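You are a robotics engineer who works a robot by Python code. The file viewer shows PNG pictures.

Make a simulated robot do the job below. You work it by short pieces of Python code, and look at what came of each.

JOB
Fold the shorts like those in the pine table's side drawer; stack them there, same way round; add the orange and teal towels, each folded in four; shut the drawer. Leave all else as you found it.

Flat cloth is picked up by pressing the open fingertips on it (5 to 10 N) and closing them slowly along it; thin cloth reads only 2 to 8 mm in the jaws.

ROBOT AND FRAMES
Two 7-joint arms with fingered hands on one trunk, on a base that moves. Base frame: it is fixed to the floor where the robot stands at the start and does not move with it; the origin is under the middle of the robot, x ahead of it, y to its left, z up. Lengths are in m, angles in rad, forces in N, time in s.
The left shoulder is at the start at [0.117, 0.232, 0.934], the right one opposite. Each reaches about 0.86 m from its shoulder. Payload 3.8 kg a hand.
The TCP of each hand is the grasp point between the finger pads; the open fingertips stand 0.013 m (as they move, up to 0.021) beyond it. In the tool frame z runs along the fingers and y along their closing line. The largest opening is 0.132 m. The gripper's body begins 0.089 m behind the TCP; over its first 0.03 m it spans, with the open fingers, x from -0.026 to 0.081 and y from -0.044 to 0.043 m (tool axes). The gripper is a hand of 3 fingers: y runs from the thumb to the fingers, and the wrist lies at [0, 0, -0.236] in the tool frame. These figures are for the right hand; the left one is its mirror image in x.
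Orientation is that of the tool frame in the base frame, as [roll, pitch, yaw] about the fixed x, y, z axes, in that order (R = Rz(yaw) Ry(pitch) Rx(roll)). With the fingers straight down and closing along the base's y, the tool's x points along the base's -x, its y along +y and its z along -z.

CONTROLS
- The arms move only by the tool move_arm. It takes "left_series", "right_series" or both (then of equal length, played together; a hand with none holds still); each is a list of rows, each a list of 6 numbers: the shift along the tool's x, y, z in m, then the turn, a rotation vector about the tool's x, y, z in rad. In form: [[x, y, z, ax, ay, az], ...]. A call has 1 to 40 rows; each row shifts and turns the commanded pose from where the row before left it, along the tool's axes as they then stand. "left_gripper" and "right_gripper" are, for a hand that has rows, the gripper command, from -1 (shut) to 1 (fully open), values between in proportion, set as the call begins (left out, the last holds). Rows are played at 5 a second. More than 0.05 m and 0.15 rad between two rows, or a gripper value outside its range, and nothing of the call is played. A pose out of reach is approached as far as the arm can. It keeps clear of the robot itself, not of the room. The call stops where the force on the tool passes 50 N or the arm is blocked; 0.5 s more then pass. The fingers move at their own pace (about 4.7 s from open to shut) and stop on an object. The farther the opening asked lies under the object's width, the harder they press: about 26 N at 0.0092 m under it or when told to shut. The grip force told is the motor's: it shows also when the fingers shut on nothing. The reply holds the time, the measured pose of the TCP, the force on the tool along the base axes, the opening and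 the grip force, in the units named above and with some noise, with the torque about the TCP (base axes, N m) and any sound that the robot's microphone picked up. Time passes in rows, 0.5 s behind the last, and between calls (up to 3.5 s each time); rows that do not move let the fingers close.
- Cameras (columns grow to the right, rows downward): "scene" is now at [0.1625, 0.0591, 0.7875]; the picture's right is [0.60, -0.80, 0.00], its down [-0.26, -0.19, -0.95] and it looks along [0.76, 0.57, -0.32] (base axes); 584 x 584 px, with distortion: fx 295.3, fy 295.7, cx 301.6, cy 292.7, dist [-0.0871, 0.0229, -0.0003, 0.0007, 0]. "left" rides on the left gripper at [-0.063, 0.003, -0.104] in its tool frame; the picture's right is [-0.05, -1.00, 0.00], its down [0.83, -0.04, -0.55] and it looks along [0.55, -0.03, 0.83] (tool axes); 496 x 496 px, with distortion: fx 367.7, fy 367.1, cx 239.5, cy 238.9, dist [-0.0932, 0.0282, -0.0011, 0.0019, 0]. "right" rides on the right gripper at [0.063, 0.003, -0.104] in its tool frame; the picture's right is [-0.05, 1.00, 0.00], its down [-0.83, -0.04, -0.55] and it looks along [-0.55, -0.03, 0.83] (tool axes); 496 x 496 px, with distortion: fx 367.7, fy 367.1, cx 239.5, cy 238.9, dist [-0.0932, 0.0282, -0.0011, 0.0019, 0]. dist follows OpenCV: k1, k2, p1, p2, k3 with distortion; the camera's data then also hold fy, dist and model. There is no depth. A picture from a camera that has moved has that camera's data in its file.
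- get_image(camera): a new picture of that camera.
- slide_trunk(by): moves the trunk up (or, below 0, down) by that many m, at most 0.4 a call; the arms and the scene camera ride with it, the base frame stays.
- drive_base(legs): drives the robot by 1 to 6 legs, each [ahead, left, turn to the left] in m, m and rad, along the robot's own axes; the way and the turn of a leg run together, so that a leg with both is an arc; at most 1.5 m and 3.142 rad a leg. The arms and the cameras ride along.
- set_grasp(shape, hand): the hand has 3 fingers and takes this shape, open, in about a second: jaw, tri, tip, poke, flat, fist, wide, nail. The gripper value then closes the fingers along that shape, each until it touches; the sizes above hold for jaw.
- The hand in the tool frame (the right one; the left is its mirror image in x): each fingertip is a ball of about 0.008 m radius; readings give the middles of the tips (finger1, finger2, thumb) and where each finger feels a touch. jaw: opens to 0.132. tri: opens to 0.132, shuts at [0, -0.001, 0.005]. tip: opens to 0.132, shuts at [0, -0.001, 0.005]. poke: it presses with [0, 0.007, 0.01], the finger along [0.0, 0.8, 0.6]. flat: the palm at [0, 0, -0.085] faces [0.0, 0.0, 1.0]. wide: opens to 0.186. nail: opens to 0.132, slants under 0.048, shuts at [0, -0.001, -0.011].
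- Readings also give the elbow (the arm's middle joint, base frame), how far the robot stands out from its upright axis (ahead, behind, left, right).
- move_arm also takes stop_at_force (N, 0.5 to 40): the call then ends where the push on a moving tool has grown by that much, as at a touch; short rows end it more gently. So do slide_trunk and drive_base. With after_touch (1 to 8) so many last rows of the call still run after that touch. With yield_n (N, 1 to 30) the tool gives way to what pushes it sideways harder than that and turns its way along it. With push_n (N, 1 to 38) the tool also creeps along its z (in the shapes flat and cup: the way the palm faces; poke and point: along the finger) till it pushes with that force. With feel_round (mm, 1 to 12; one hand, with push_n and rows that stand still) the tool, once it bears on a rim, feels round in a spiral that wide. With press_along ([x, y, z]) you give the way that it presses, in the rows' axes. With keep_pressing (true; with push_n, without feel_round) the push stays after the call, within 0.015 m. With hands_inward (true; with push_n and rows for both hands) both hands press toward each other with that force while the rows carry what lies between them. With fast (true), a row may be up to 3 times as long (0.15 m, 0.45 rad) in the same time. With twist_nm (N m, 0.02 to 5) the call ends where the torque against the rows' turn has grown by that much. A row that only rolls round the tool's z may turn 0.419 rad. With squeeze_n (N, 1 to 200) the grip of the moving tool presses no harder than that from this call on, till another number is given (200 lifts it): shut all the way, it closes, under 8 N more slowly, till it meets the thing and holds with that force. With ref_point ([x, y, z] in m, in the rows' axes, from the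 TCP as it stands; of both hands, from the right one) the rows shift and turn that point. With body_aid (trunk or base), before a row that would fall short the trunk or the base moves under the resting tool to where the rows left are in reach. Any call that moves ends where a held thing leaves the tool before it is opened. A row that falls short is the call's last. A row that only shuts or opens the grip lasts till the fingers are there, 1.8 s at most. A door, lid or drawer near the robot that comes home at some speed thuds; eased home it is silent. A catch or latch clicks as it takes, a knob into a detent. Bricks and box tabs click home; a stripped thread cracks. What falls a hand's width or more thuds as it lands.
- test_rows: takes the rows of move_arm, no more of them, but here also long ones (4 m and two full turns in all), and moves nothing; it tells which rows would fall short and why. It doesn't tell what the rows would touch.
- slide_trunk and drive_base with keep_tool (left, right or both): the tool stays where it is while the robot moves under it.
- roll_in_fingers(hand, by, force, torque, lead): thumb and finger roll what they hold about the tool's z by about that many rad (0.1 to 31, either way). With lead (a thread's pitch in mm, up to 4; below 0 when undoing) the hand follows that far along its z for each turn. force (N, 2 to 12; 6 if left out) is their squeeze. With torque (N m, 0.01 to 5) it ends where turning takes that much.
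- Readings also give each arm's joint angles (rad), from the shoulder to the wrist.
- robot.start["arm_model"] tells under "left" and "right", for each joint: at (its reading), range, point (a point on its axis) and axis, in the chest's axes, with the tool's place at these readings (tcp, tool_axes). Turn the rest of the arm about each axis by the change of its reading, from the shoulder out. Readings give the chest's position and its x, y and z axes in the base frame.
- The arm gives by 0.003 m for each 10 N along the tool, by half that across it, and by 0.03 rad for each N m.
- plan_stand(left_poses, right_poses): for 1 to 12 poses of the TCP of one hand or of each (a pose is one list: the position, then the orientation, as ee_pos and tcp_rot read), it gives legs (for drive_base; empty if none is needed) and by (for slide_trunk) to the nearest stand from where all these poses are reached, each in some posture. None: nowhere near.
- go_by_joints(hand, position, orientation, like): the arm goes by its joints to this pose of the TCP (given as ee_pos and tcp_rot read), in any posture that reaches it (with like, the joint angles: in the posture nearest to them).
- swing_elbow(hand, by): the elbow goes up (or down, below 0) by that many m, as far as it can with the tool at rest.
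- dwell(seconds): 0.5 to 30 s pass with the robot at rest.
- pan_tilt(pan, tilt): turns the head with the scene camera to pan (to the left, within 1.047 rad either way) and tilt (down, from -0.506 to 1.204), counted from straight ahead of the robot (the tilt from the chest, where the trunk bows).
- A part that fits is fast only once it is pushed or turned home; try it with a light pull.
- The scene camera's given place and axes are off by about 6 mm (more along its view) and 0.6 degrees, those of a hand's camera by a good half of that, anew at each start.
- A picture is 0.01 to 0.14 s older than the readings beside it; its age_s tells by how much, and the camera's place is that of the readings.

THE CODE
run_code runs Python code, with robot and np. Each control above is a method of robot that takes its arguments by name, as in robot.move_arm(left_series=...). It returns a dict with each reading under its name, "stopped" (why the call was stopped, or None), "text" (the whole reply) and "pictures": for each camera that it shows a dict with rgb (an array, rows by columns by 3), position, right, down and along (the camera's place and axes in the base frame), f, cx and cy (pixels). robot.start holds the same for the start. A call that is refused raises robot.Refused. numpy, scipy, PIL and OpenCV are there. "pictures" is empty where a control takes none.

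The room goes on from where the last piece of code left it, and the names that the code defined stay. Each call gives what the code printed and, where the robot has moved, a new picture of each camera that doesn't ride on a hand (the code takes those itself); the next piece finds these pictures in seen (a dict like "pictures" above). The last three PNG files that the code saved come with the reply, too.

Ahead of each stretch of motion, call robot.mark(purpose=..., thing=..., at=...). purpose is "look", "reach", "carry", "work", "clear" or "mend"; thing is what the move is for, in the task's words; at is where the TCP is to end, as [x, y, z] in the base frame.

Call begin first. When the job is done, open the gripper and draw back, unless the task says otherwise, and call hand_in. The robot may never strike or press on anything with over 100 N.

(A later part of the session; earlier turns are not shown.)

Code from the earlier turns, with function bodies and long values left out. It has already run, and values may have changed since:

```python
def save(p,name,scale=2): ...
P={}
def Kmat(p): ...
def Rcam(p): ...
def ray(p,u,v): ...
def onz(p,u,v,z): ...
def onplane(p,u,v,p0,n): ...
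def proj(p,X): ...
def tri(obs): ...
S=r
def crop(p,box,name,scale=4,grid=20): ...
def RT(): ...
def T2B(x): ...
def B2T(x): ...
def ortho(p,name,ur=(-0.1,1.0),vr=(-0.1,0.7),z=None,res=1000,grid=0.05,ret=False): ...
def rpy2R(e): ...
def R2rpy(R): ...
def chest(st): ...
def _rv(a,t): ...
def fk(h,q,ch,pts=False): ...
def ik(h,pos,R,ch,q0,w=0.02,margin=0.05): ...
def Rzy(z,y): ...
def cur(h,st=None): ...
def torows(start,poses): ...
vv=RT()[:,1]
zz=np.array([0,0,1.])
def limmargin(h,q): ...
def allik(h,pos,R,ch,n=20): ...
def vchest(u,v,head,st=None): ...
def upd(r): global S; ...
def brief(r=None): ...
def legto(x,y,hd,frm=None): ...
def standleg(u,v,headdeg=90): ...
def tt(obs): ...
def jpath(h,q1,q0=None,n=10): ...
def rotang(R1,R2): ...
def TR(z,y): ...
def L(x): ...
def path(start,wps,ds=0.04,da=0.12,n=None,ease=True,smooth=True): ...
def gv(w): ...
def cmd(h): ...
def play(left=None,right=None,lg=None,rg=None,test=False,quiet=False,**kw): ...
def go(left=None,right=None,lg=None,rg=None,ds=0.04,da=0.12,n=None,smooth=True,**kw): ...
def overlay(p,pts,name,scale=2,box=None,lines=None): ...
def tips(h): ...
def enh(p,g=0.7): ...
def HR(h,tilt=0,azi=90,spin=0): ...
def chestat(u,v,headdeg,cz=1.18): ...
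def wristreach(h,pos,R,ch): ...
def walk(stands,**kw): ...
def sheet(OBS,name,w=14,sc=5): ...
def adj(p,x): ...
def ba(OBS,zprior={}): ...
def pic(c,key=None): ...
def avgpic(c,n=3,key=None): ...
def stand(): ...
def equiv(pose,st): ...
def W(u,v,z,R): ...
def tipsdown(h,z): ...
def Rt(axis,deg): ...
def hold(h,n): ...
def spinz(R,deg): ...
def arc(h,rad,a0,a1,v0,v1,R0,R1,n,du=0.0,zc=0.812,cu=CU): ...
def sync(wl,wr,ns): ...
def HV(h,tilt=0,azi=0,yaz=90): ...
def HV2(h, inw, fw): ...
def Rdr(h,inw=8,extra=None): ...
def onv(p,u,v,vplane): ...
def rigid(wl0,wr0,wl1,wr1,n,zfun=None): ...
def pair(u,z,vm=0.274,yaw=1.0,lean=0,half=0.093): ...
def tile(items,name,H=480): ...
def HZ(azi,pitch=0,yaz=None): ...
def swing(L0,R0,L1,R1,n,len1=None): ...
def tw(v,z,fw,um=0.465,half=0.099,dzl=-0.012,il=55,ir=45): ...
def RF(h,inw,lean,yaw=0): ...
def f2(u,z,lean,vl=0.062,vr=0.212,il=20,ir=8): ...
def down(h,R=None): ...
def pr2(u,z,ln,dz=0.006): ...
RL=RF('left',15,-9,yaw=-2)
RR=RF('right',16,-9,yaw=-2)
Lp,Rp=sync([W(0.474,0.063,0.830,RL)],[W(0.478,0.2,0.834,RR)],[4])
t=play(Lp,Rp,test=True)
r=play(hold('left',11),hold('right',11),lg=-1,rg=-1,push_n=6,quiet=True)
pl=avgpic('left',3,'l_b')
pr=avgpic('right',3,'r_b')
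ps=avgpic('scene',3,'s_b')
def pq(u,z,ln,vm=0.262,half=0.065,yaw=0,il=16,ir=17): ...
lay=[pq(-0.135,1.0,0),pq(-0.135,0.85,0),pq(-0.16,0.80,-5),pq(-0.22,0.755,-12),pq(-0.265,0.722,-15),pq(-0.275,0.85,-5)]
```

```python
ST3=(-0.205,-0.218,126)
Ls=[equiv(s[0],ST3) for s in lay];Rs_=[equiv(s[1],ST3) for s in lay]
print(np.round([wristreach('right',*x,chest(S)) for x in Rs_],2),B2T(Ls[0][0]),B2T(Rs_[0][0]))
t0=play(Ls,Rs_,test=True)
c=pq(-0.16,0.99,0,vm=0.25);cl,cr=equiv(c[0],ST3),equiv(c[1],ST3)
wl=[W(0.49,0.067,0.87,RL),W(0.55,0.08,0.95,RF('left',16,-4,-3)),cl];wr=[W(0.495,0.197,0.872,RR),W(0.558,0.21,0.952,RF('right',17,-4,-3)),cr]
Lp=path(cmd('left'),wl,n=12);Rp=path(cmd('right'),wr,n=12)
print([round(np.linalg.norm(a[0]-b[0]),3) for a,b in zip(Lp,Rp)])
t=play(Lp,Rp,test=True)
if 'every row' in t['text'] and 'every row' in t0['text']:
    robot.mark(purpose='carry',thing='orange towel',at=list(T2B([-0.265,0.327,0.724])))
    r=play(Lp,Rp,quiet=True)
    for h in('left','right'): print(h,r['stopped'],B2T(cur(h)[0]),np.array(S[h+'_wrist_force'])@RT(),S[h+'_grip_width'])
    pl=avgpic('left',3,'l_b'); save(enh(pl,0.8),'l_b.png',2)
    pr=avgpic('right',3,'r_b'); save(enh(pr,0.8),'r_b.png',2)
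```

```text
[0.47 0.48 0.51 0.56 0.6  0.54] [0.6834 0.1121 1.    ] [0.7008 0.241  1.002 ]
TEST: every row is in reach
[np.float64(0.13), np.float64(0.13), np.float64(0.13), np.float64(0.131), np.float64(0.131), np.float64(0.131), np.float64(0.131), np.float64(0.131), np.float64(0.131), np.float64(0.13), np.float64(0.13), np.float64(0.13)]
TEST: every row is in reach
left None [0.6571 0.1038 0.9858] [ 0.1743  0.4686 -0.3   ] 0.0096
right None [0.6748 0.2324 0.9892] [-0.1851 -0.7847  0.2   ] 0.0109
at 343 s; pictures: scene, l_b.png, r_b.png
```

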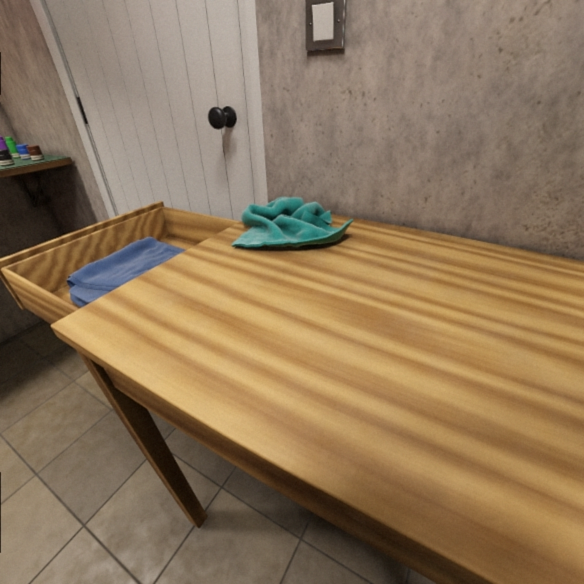

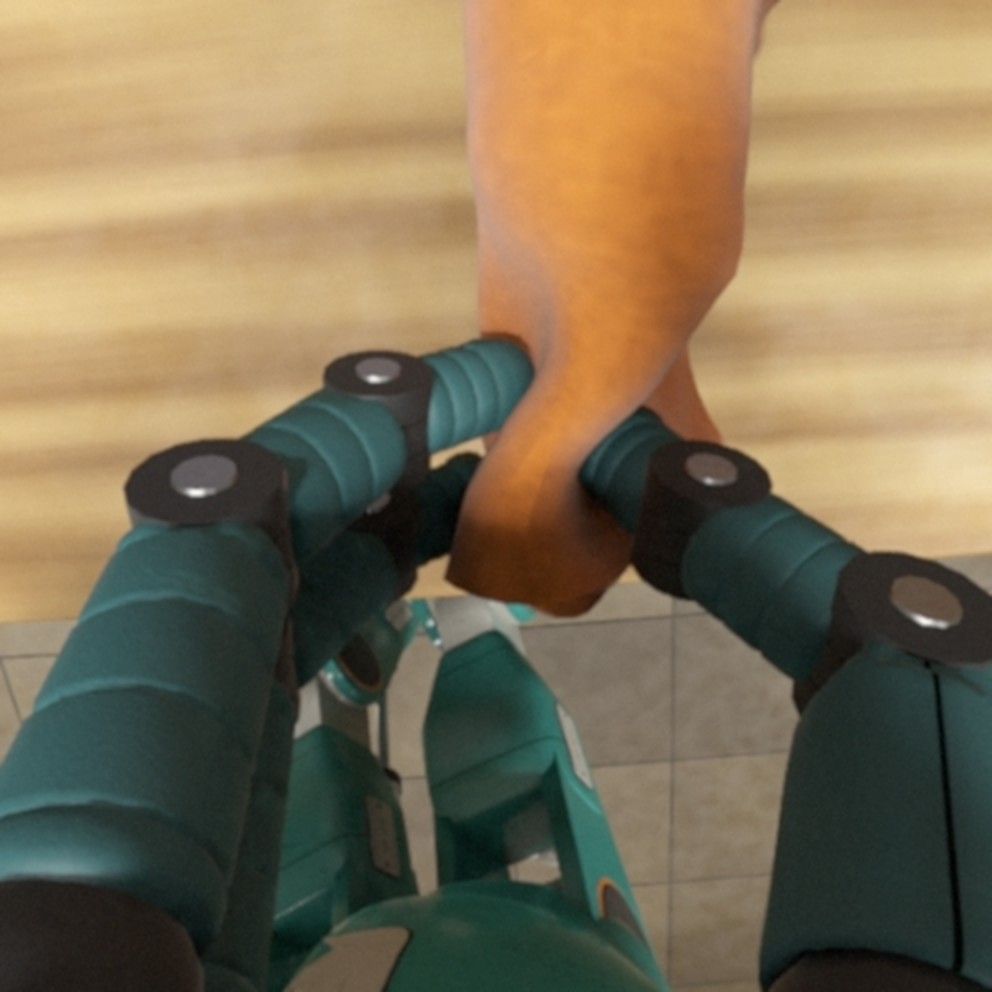

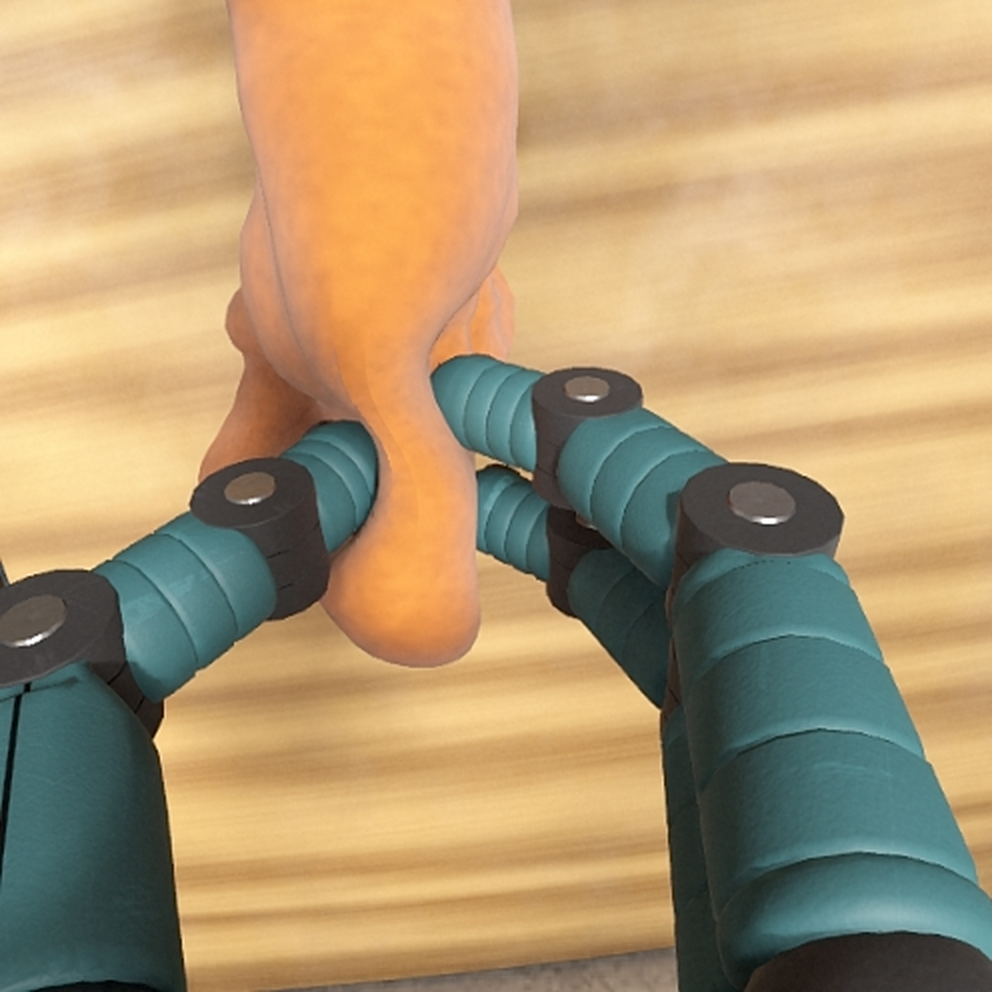

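```python
r=walk([(0.0,-0.37,119),ST3])
if not r['stopped']:
    robot.mark(purpose='look',thing='stack in the drawer',at=list(cur('right')[0]))
    r=upd(robot.pan_tilt(pan=-0.75,tilt=0.7))
ps=avgpic('scene',5,'s_c'); save(ps,'s_a.png',2)
pl=avgpic('left',3,'l_c'); save(enh(pl,0.8),'l_b.png',2)
pr=avgpic('right',3,'r_c'); save(enh(pr,0.8),'r_b.png',2)
```

```text
t 349.7 stopped: None
  left T [-0.1621  0.1903  0.9857] F [-0.1766  0.3858 -0.4   ] w 0.0093 gf 11.7 q [1.688, -0.199, -1.058, 1.344, 1.101, -1.676, 2.71]
  right T [-0.1596  0.3195  0.989 ] F [-0.1743 -0.4686  0.4   ] w 0.0109 gf 25.9 q [1.127, 1.382, -0.862, 1.66, 1.869, -1.749, -0.368]
  base T [-0.21   -0.2123] head 125.5 chest z 1.1821
   stops so far 1
at 351 s; pictures: scene, s_a.png, l_b.png, r_b.png
```

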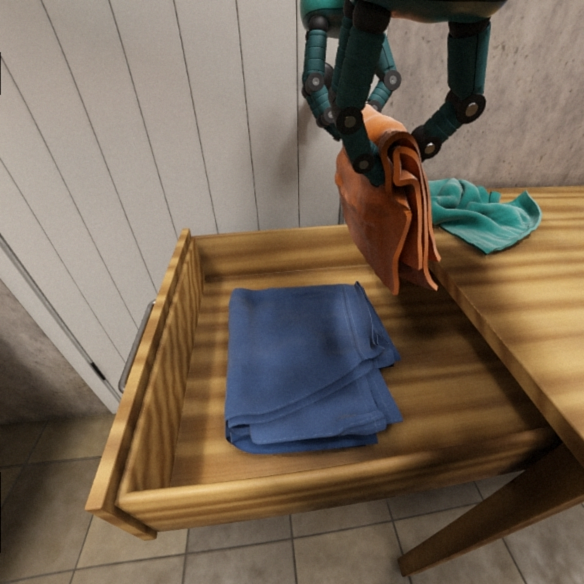

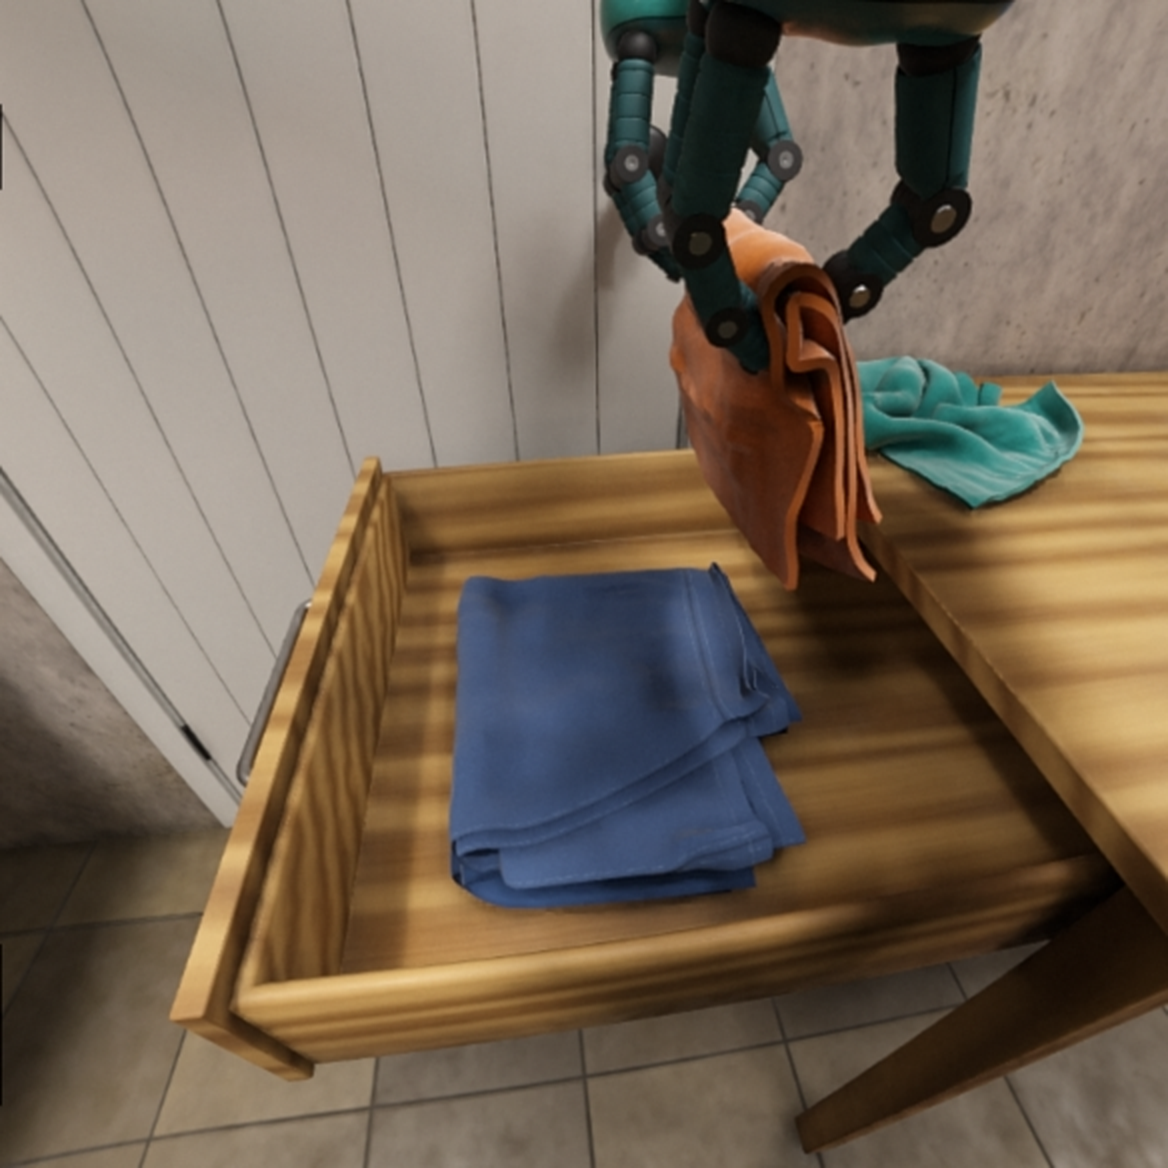

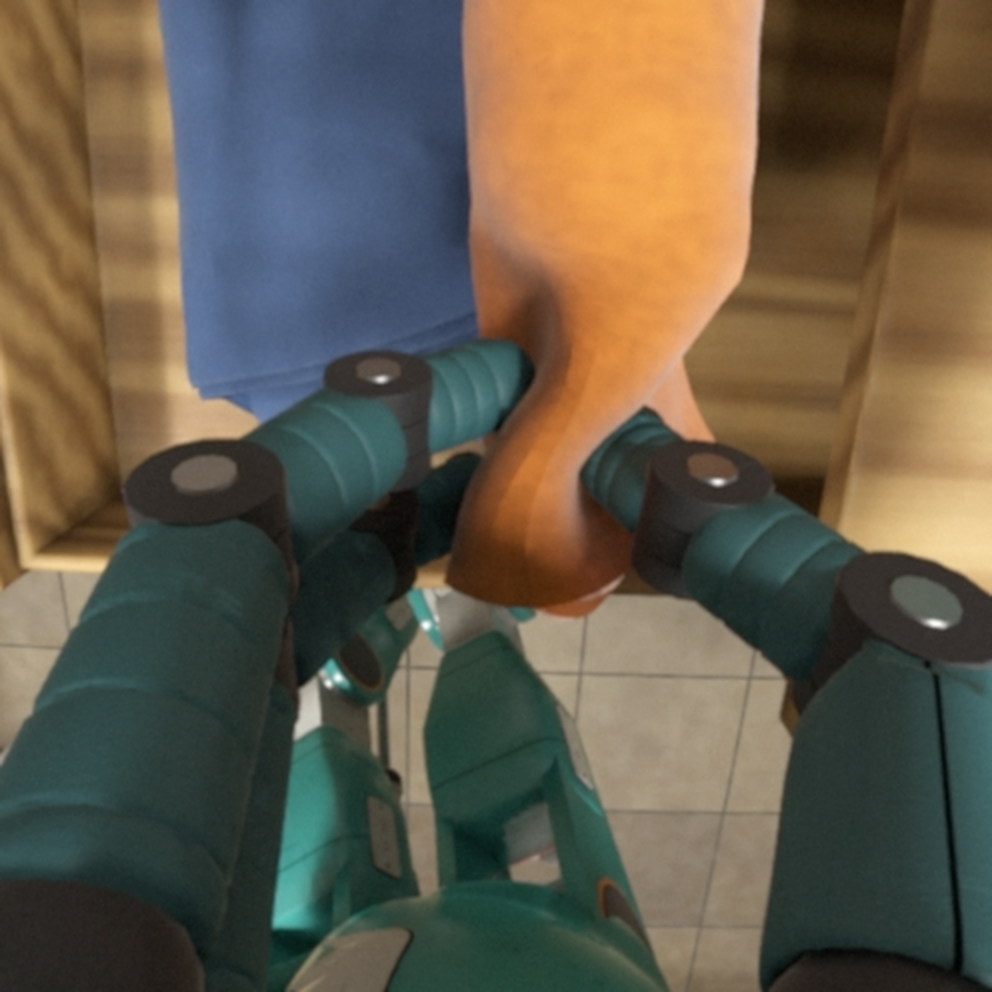

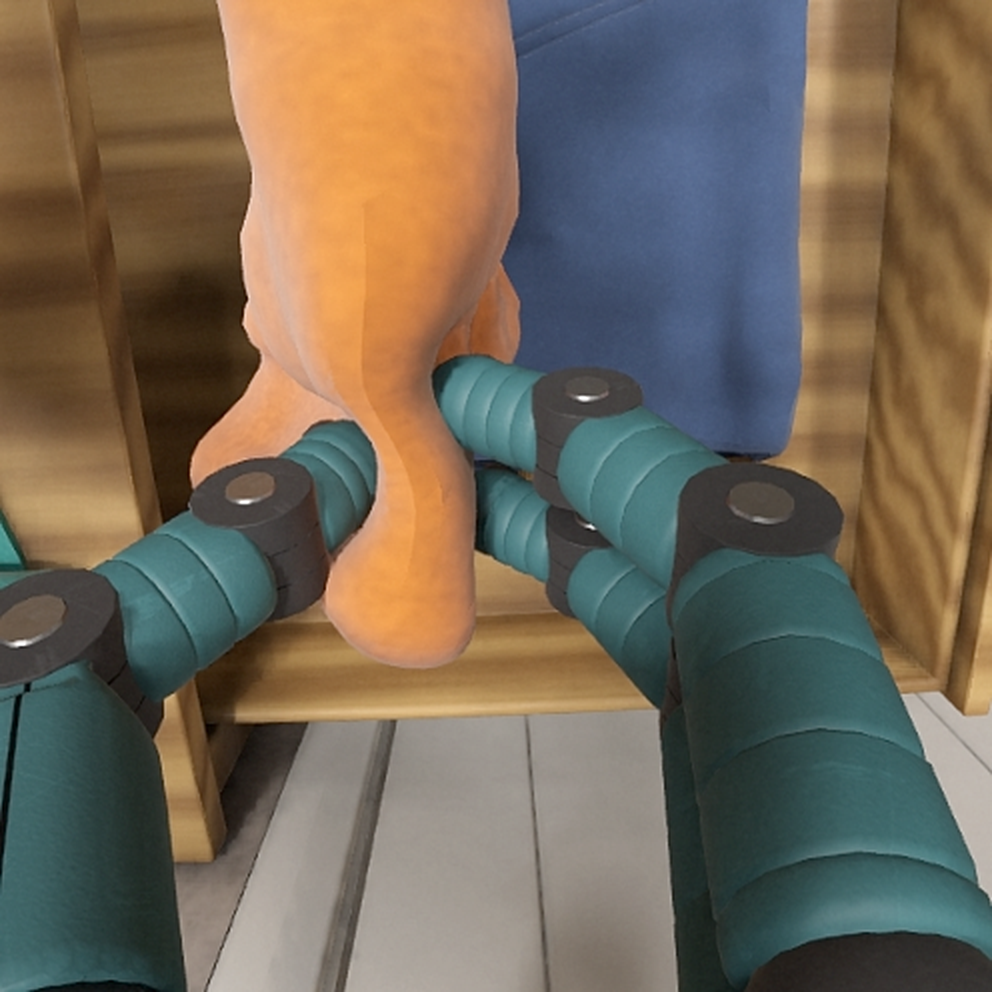

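```python
print('cam',B2T(ps['position']))
for nm,x,y in(('bottom',790,588),('second',838,535),('third',873,578),('top',880,520),('apex',800,262)): print(nm,np.round(onv(ps,x/2,y/2,0.158),3))
print('near fold corner',tt([(ps,452/2,838/2),(pl,192/2,388/2)]))
print('far fold corner',tt([(ps,466/2,579/2),(pr,783/2,452/2)]))
ortho(ps,'o1.png',(-0.45,0.05),(0.0,0.55),z=0.695,res=1800,grid=0.05)
crop(enh(ps,0.7),(420,240,584,480),'c1.png',5,20)
```

```text
cam [-0.2571 -0.0331  1.051 ]
bottom [-0.144  0.158  0.876]
second [-0.128  0.158  0.904]
third [-0.103  0.158  0.877]
top [-0.11   0.158  0.91 ]
apex [-0.168  0.158  1.013]
near fold corner (array([-0.323 ,  0.1471,  0.7079]), [0.0034, 0.0034])
far fold corner (array([-0.3259,  0.4002,  0.7068]), [0.0006, 0.0006])
at 351 s; pictures: o1.png, c1.png
```

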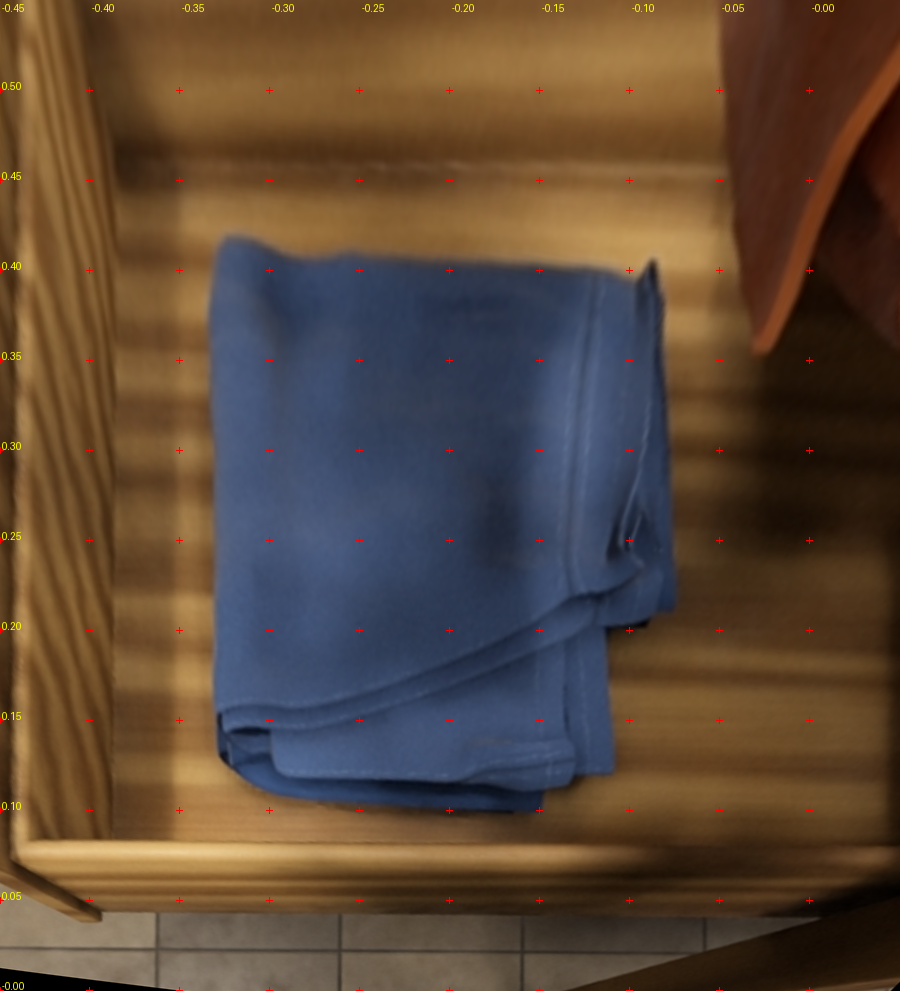

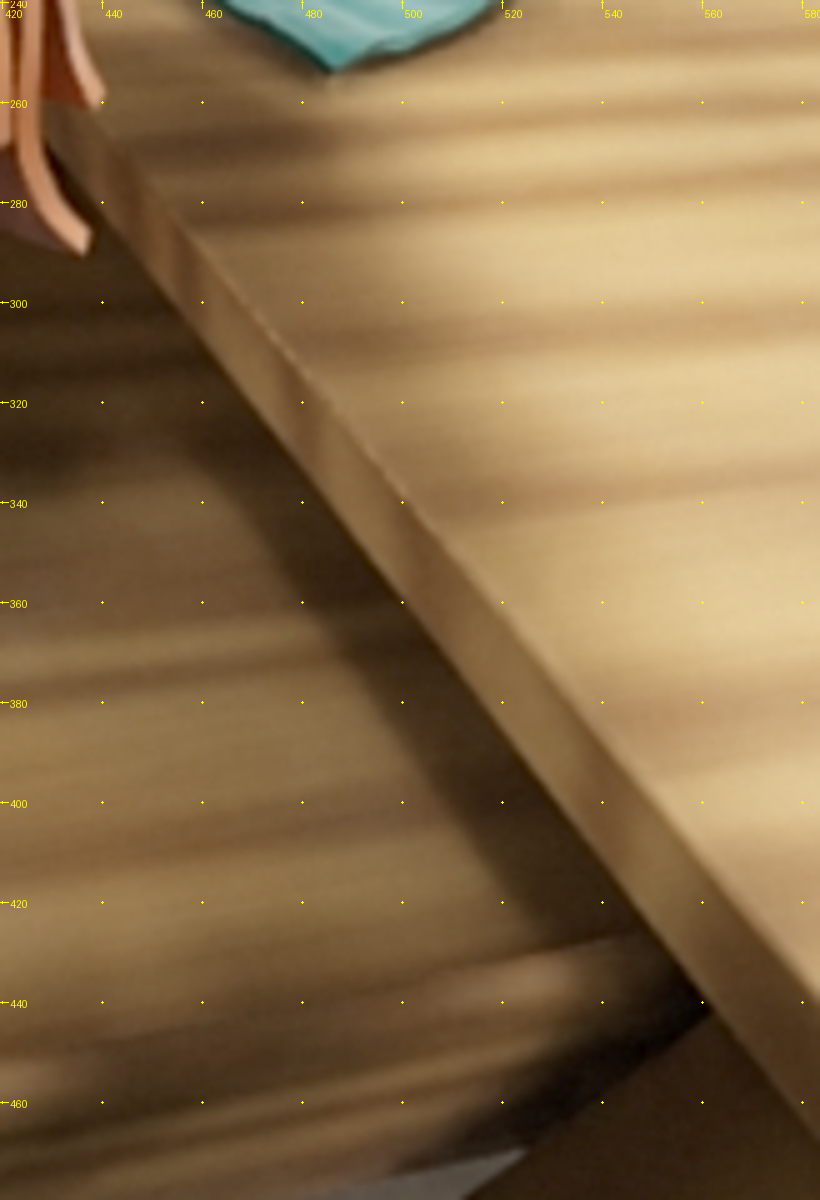

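```python
def onu(p,x,y,u):
    d=ray(p,x,y); d=d[1] if isinstance(d,tuple) else d
    o=B2T(p['position']);dT=np.array(d)@RT();t=(u-o[0])/dT[0];return o+t*dT
print([np.round(onu(ps,x,y,0.0),3) for x,y in[(500,340),(500,360),(560,413),(560,440)]])
for k,p in P.items():
    o=B2T(p['position'])
    if o[0]<-0.05:
        res=[]
        for v in(0.1,0.3,0.5):
            X=T2B([0,v,0.765]);Xc=(X-p['position'])@Rcam(p)
            if Xc[2]>0.02:
                px=proj(p,[X])[0]
                if abs(Xc[0]/Xc[2])<1.2 and abs(Xc[1]/Xc[2])<1.2 and 0<px[0]<p['rgb'].shape[1] and 0<px[1]<p['rgb'].shape[0]: res.append((v,np.round(px)))
        if res: print(k,np.round(o,2),round(np.degrees(np.arctan2(o[2]-0.77,-o[0]))),res)
```

```text
[array([0.   , 0.149, 0.795]), array([0.   , 0.135, 0.775]), array([0.   , 0.057, 0.795]), array([0.   , 0.041, 0.773])]
right0 [-0.25  0.04  1.01] 44 [(0.1, array([415., 277.]))]
scene0 [-0.43  0.13  0.79] 3 [(0.1, array([412., 213.])), (0.3, array([274., 211.])), (0.5, array([166., 212.]))]
s1 [-0.41  0.12  1.08] 37 [(0.1, array([387., 401.])), (0.3, array([271., 382.])), (0.5, array([177., 365.]))]
right1 [-0.25  0.04  1.27] 64 [(0.1, array([344., 164.])), (0.3, array([482., 112.]))]
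s2 [-0.37 -0.07  1.08] 41 [(0.1, array([366., 399.])), (0.3, array([277., 358.])), (0.5, array([219., 331.]))]
r2 [-0.18 -0.09  1.27] 70 [(0.1, array([366., 151.]))]
s3 [-0.15 -0.02  1.05] 61 [(0.1, array([449., 423.])), (0.3, array([391., 293.])), (0.5, array([361., 229.]))]
r3 [-0.18  0.15  1.27] 70 [(0.3, array([123., 138.])), (0.5, array([156., 252.]))]
l5 [-0.14  0.18  0.79] 9 [(0.3, array([ 79., 230.])), (0.5, array([143., 395.]))]
s5 [-0.15 -0.02  1.05] 61 [(0.1, array([449., 424.])), (0.3, array([391., 294.])), (0.5, array([361., 229.]))]
s6 [-0.15 -0.02  1.05] 61 [(0.1, array([449., 424.])), (0.3, array([391., 294.])), (0.5, array([361., 229.]))]
r6 [-0.18  0.15  1.27] 70 [(0.3, array([123., 138.])), (0.5, array([156., 252.]))]
s7 [-0.15 -0.02  1.05] 61 [(0.1, array([448., 424.])), (0.3, array([390., 294.])), (0.5, array([361., 229.]))]
r7 [-0.18  0.15  1.27] 70 [(0.3, array([123., 138.])), (0.5, array([156., 252.]))]
s0 [-0.43  0.13  0.79] 3 [(0.1, array([412., 213.])), (0.3, array([274., 211.])), (0.5, array([166., 212.]))]
r0 [-0.25  0.04  1.01] 44 [(0.1, array([415., 277.]))]
r1 [-0.25  0.04  1.27] 64 [(0.1, array([344., 164.])), (0.3, array([482., 112.]))]
s26 [-0.21 -0.1   0.93] 37 [(0.3, array([545., 250.])), (0.5, array([504., 203.]))]
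l26 [-0.13  0.23  1.25] 74 [(0.1, array([333., 181.])), (0.3, array([360.,  16.]))]
r26 [-0.14  0.32  1.25] 74 [(0.3, array([130.,  54.])), (0.5, array([151., 208.]))]
s27 [-0.17 -0.1   0.93] 42 [(0.1, array([477., 306.])), (0.3, array([403., 224.])), (0.5, array([368., 188.]))]
l27 [-0.08  0.23  1.05] 75 [(0.1, array([317., 238.]))]
r27 [-0.08  0.32  1.05] 74 [(0.3, array([129.,  45.])), (0.5, array([161., 284.]))]
s28 [-0.17 -0.1   0.93] 42 [(0.1, array([477., 306.])), (0.3, array([403., 224.])), (0.5, array([368., 188.]))]
s29 [-0.17 -0.1   0.93] 42 [(0.1, array([477., 305.])), (0.3, array([403., 224.])), (0.5, array([368., 187.]))]
s30 [-0.17 -0.1   0.93] 42 [(0.1, array([477., 305.])), (0.3, array([403., 224.])), (0.5, array([368., 188.]))]
s31 [-0.18 -0.09  1.06] 58 [(0.1, array([449., 402.])), (0.3, array([395., 301.])), (0.5, array([366., 249.]))]
s_c [-0.26 -0.03  1.05] 48 [(0.1, array([516., 391.])), (0.3, array([433., 281.])), (0.5, array([387., 223.]))]
l_c [-0.17  0.23  1.1 ] 64 [(0.1, array([399., 259.])), (0.3, array([433.,  41.]))]
r_c [-0.17  0.29  1.1 ] 63 [(0.3, array([ 66., 158.])), (0.5, array([102., 345.]))]
at 351 s; pictures: none, as the robot has not moved
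```

```python
crop(enh(P['s26'],0.55),(440,170,584,330),'c1.png',6,20)
overlay(enh(P['s0'],0.7),[T2B([0,0.3,z]) for z in(0.797,0.774,0.75,0.70,0.655,0.63)],'c2.png',3,(130,170,500,360))
crop(enh(P['r_c'],0.6),(0,230,180,470),'c3.png',4,20)
```

```text
at 351 s; pictures: c1.png, c2.png, c3.png
```

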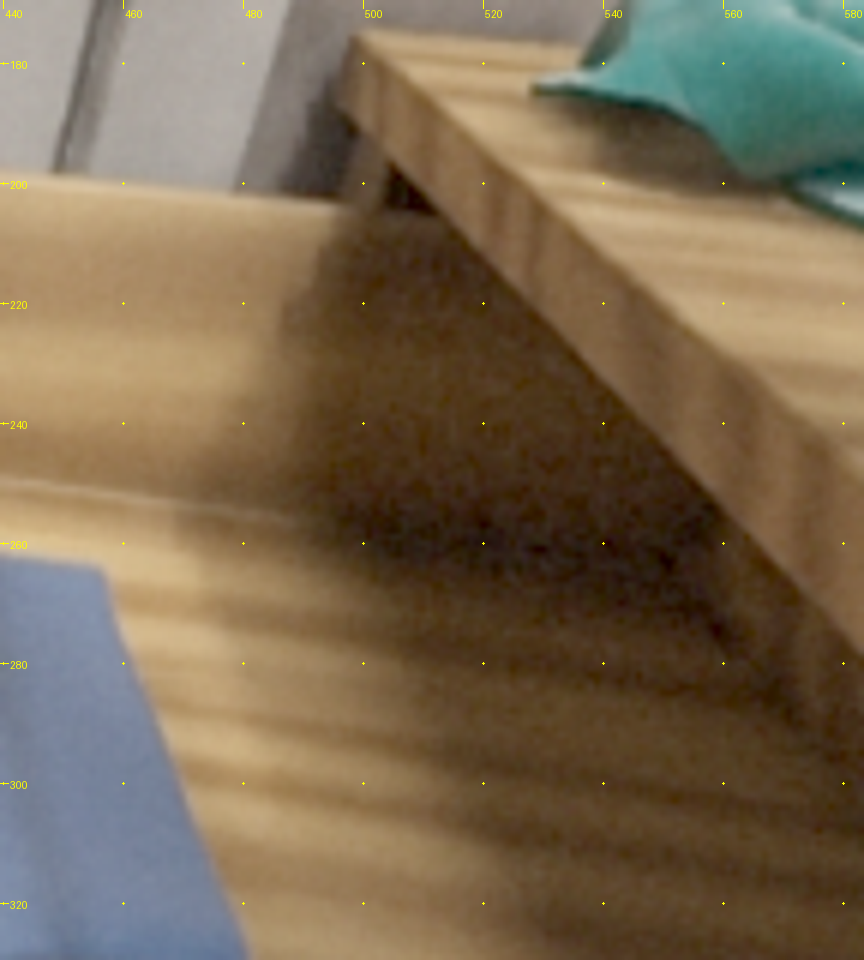

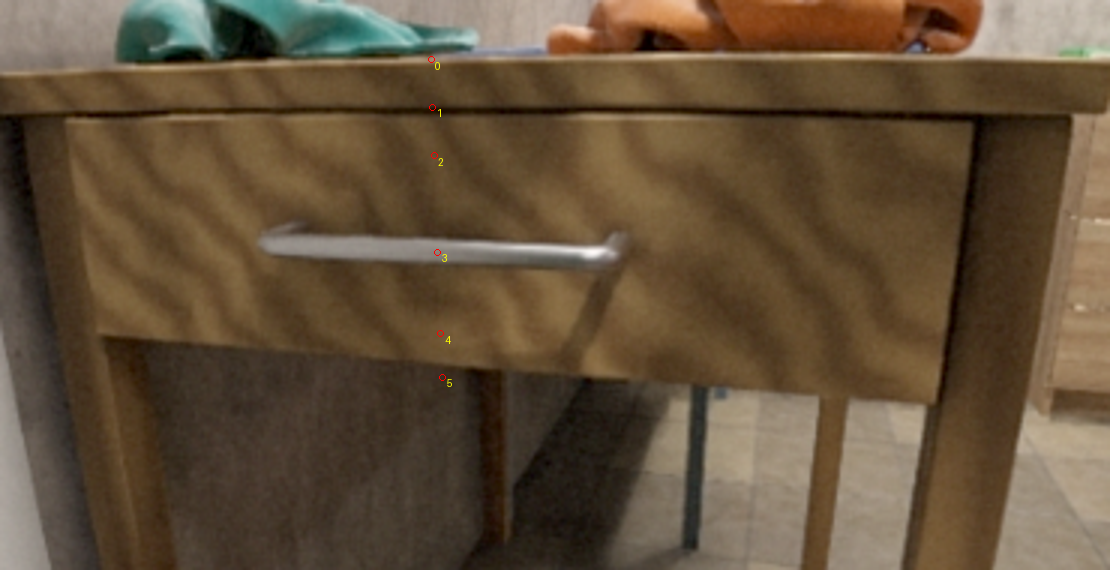

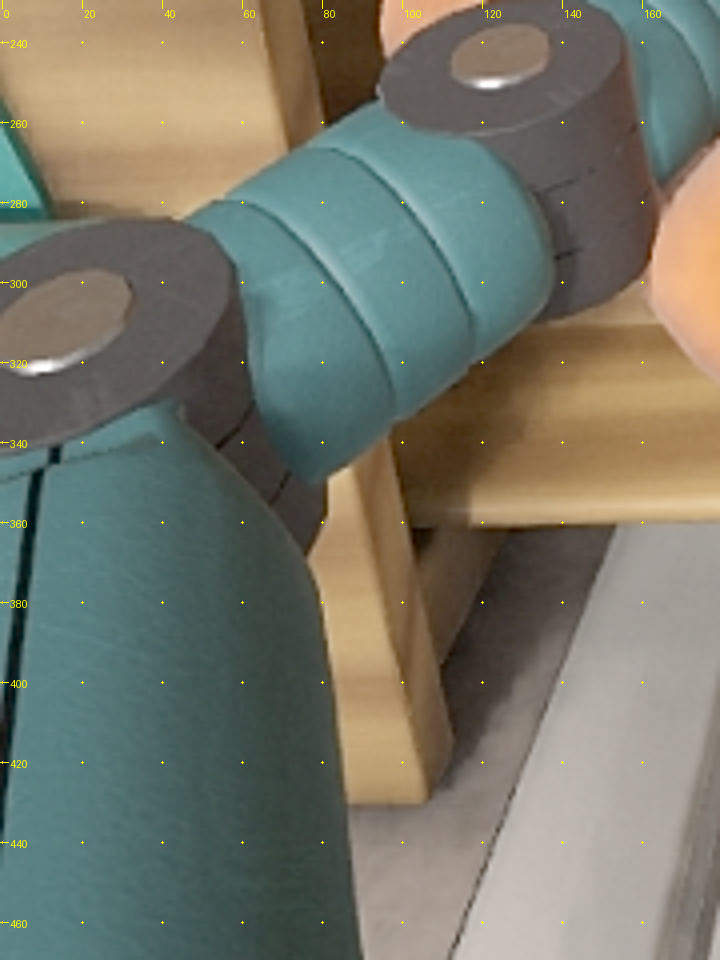

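```python
def pq(u,z,ln,vm=0.268,half=0.0647,yaw=0,il=16,ir=17):
    d=Rt('z',yaw)@vv*half;m=T2B([u,vm,z])
    return (m-d,RF('left',il,ln,yaw)),(m+d+zz*0.003,RF('right',ir,ln,yaw))
lay=[pq(-0.14,0.86,0),pq(-0.145,0.82,0),pq(-0.16,0.80,-3),pq(-0.192,0.773,-8),pq(-0.235,0.746,-13),pq(-0.258,0.729,-16)]
Lp=path(cmd('left'),[s[0] for s in lay],0.03,n=18);Rp=path(cmd('right'),[s[1] for s in lay],0.03,n=18)
t=play(Lp,Rp,test=True)
if 'every row' in t['text']:
    robot.mark(purpose='carry',thing='orange towel',at=list(lay[-1][1][0]))
    r=play(Lp,Rp,quiet=True)
    for h in('left','right'): print(h,r['stopped'],B2T(cur(h)[0]),np.array(S[h+'_wrist_force'])@RT(),S[h+'_grip_width'])
    ps=avgpic('scene',5,'s_c'); crop(enh(ps,0.8),(190,230,450,480),'s_a.png',4,0)
    pl=avgpic('left',3,'l_c'); save(enh(pl,0.8),'l_b.png',2)
    pr=avgpic('right',3,'r_c'); save(enh(pr,0.8),'r_b.png',2)
```

```text
TEST: every row is in reach
left None [-0.2575  0.2037  0.7293] [ 0.316  -0.0108 -0.2   ] 0.0083
right None [-0.2579  0.3328  0.7322] [-0.0457 -0.4098  1.    ] 0.0112
at 356 s; pictures: scene, s_a.png, l_b.png, r_b.png
```

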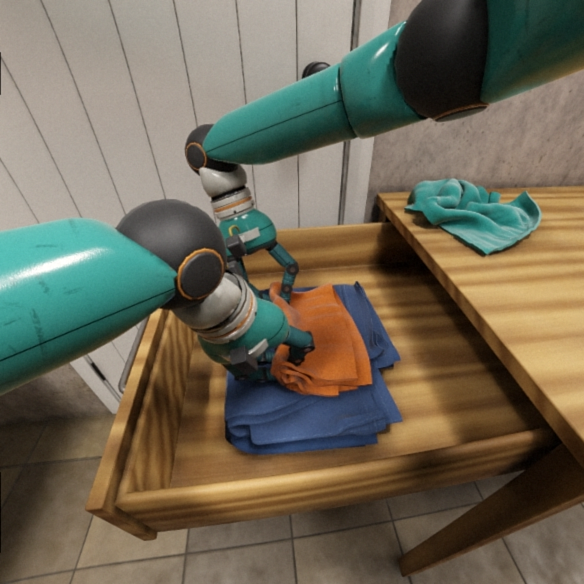

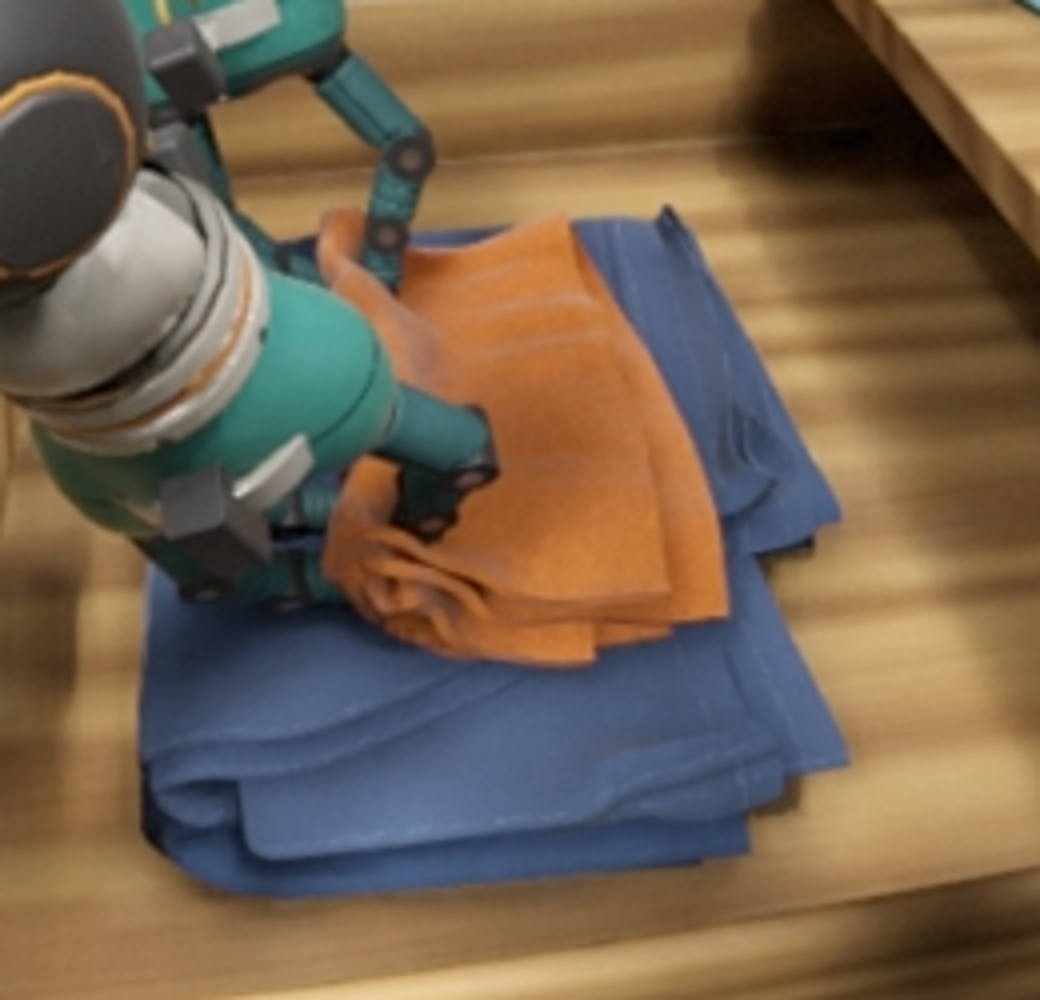

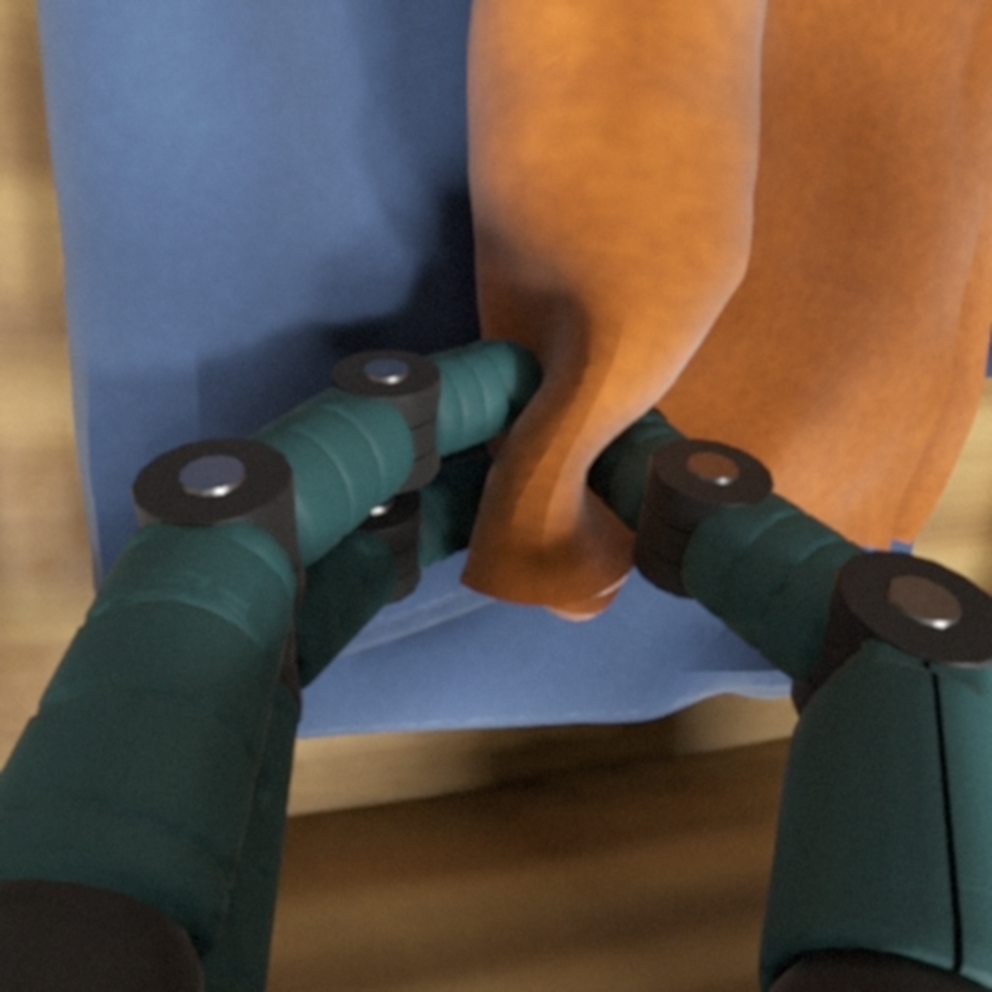

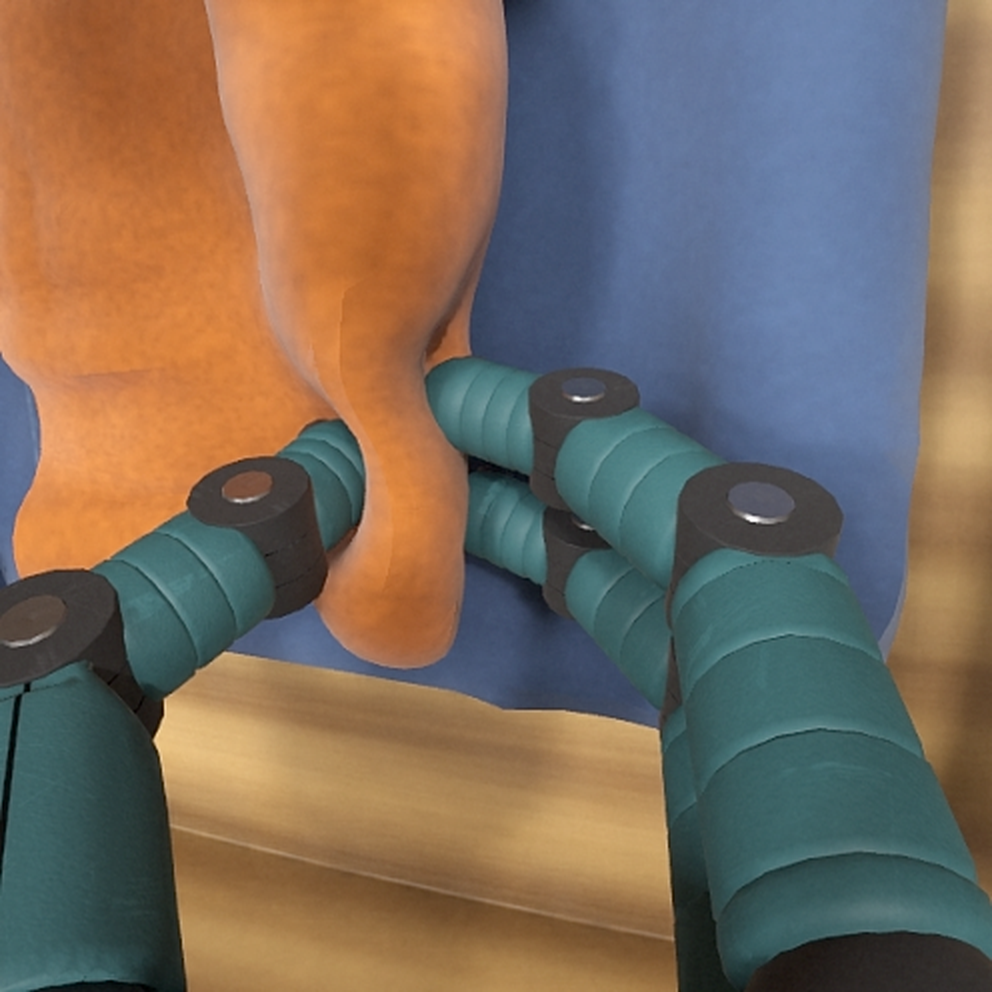

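```python
robot.mark(purpose='clear',thing='orange towel',at=list(T2B([-0.28,0.333,0.80])))
sq=[pq(-0.264,0.733,-14),pq(-0.272,0.738,-12)]
Lp,Rp=sync([s[0] for s in sq],[s[1] for s in sq],[3,3])
r=play(Lp,Rp,lg=gv(0.052),rg=gv(0.052),quiet=True)
for h in('left','right'): print(h,r['stopped'],B2T(cur(h)[0]),np.array(S[h+'_wrist_force'])@RT(),S[h+'_grip_width'],B2T(tips(h)))
ps=avgpic('scene',5,'s_c'); crop(enh(ps,0.8),(190,230,450,480),'s_a.png',4,0)
pl=avgpic('left',3,'l_c'); save(enh(pl,0.8),'l_b.png',2)
pr=avgpic('right',3,'r_c'); save(enh(pr,0.8),'r_b.png',2)
```

```text
left None [-0.2715  0.2032  0.7381] [ 0.1526 -0.1634 -0.2   ] 0.0525 [[-0.3044  0.2164  0.7295]
 [-0.3025  0.1927  0.7231]
 [-0.2366  0.2042  0.7421]]
right None [-0.2718  0.3322  0.7415] [ 0.2115 -0.292   0.9   ] 0.0531 [[-0.3054  0.3188  0.7339]
 [-0.3037  0.3424  0.7263]
 [-0.237   0.3306  0.7442]]
at 357 s; pictures: scene, s_a.png, l_b.png, r_b.png
```

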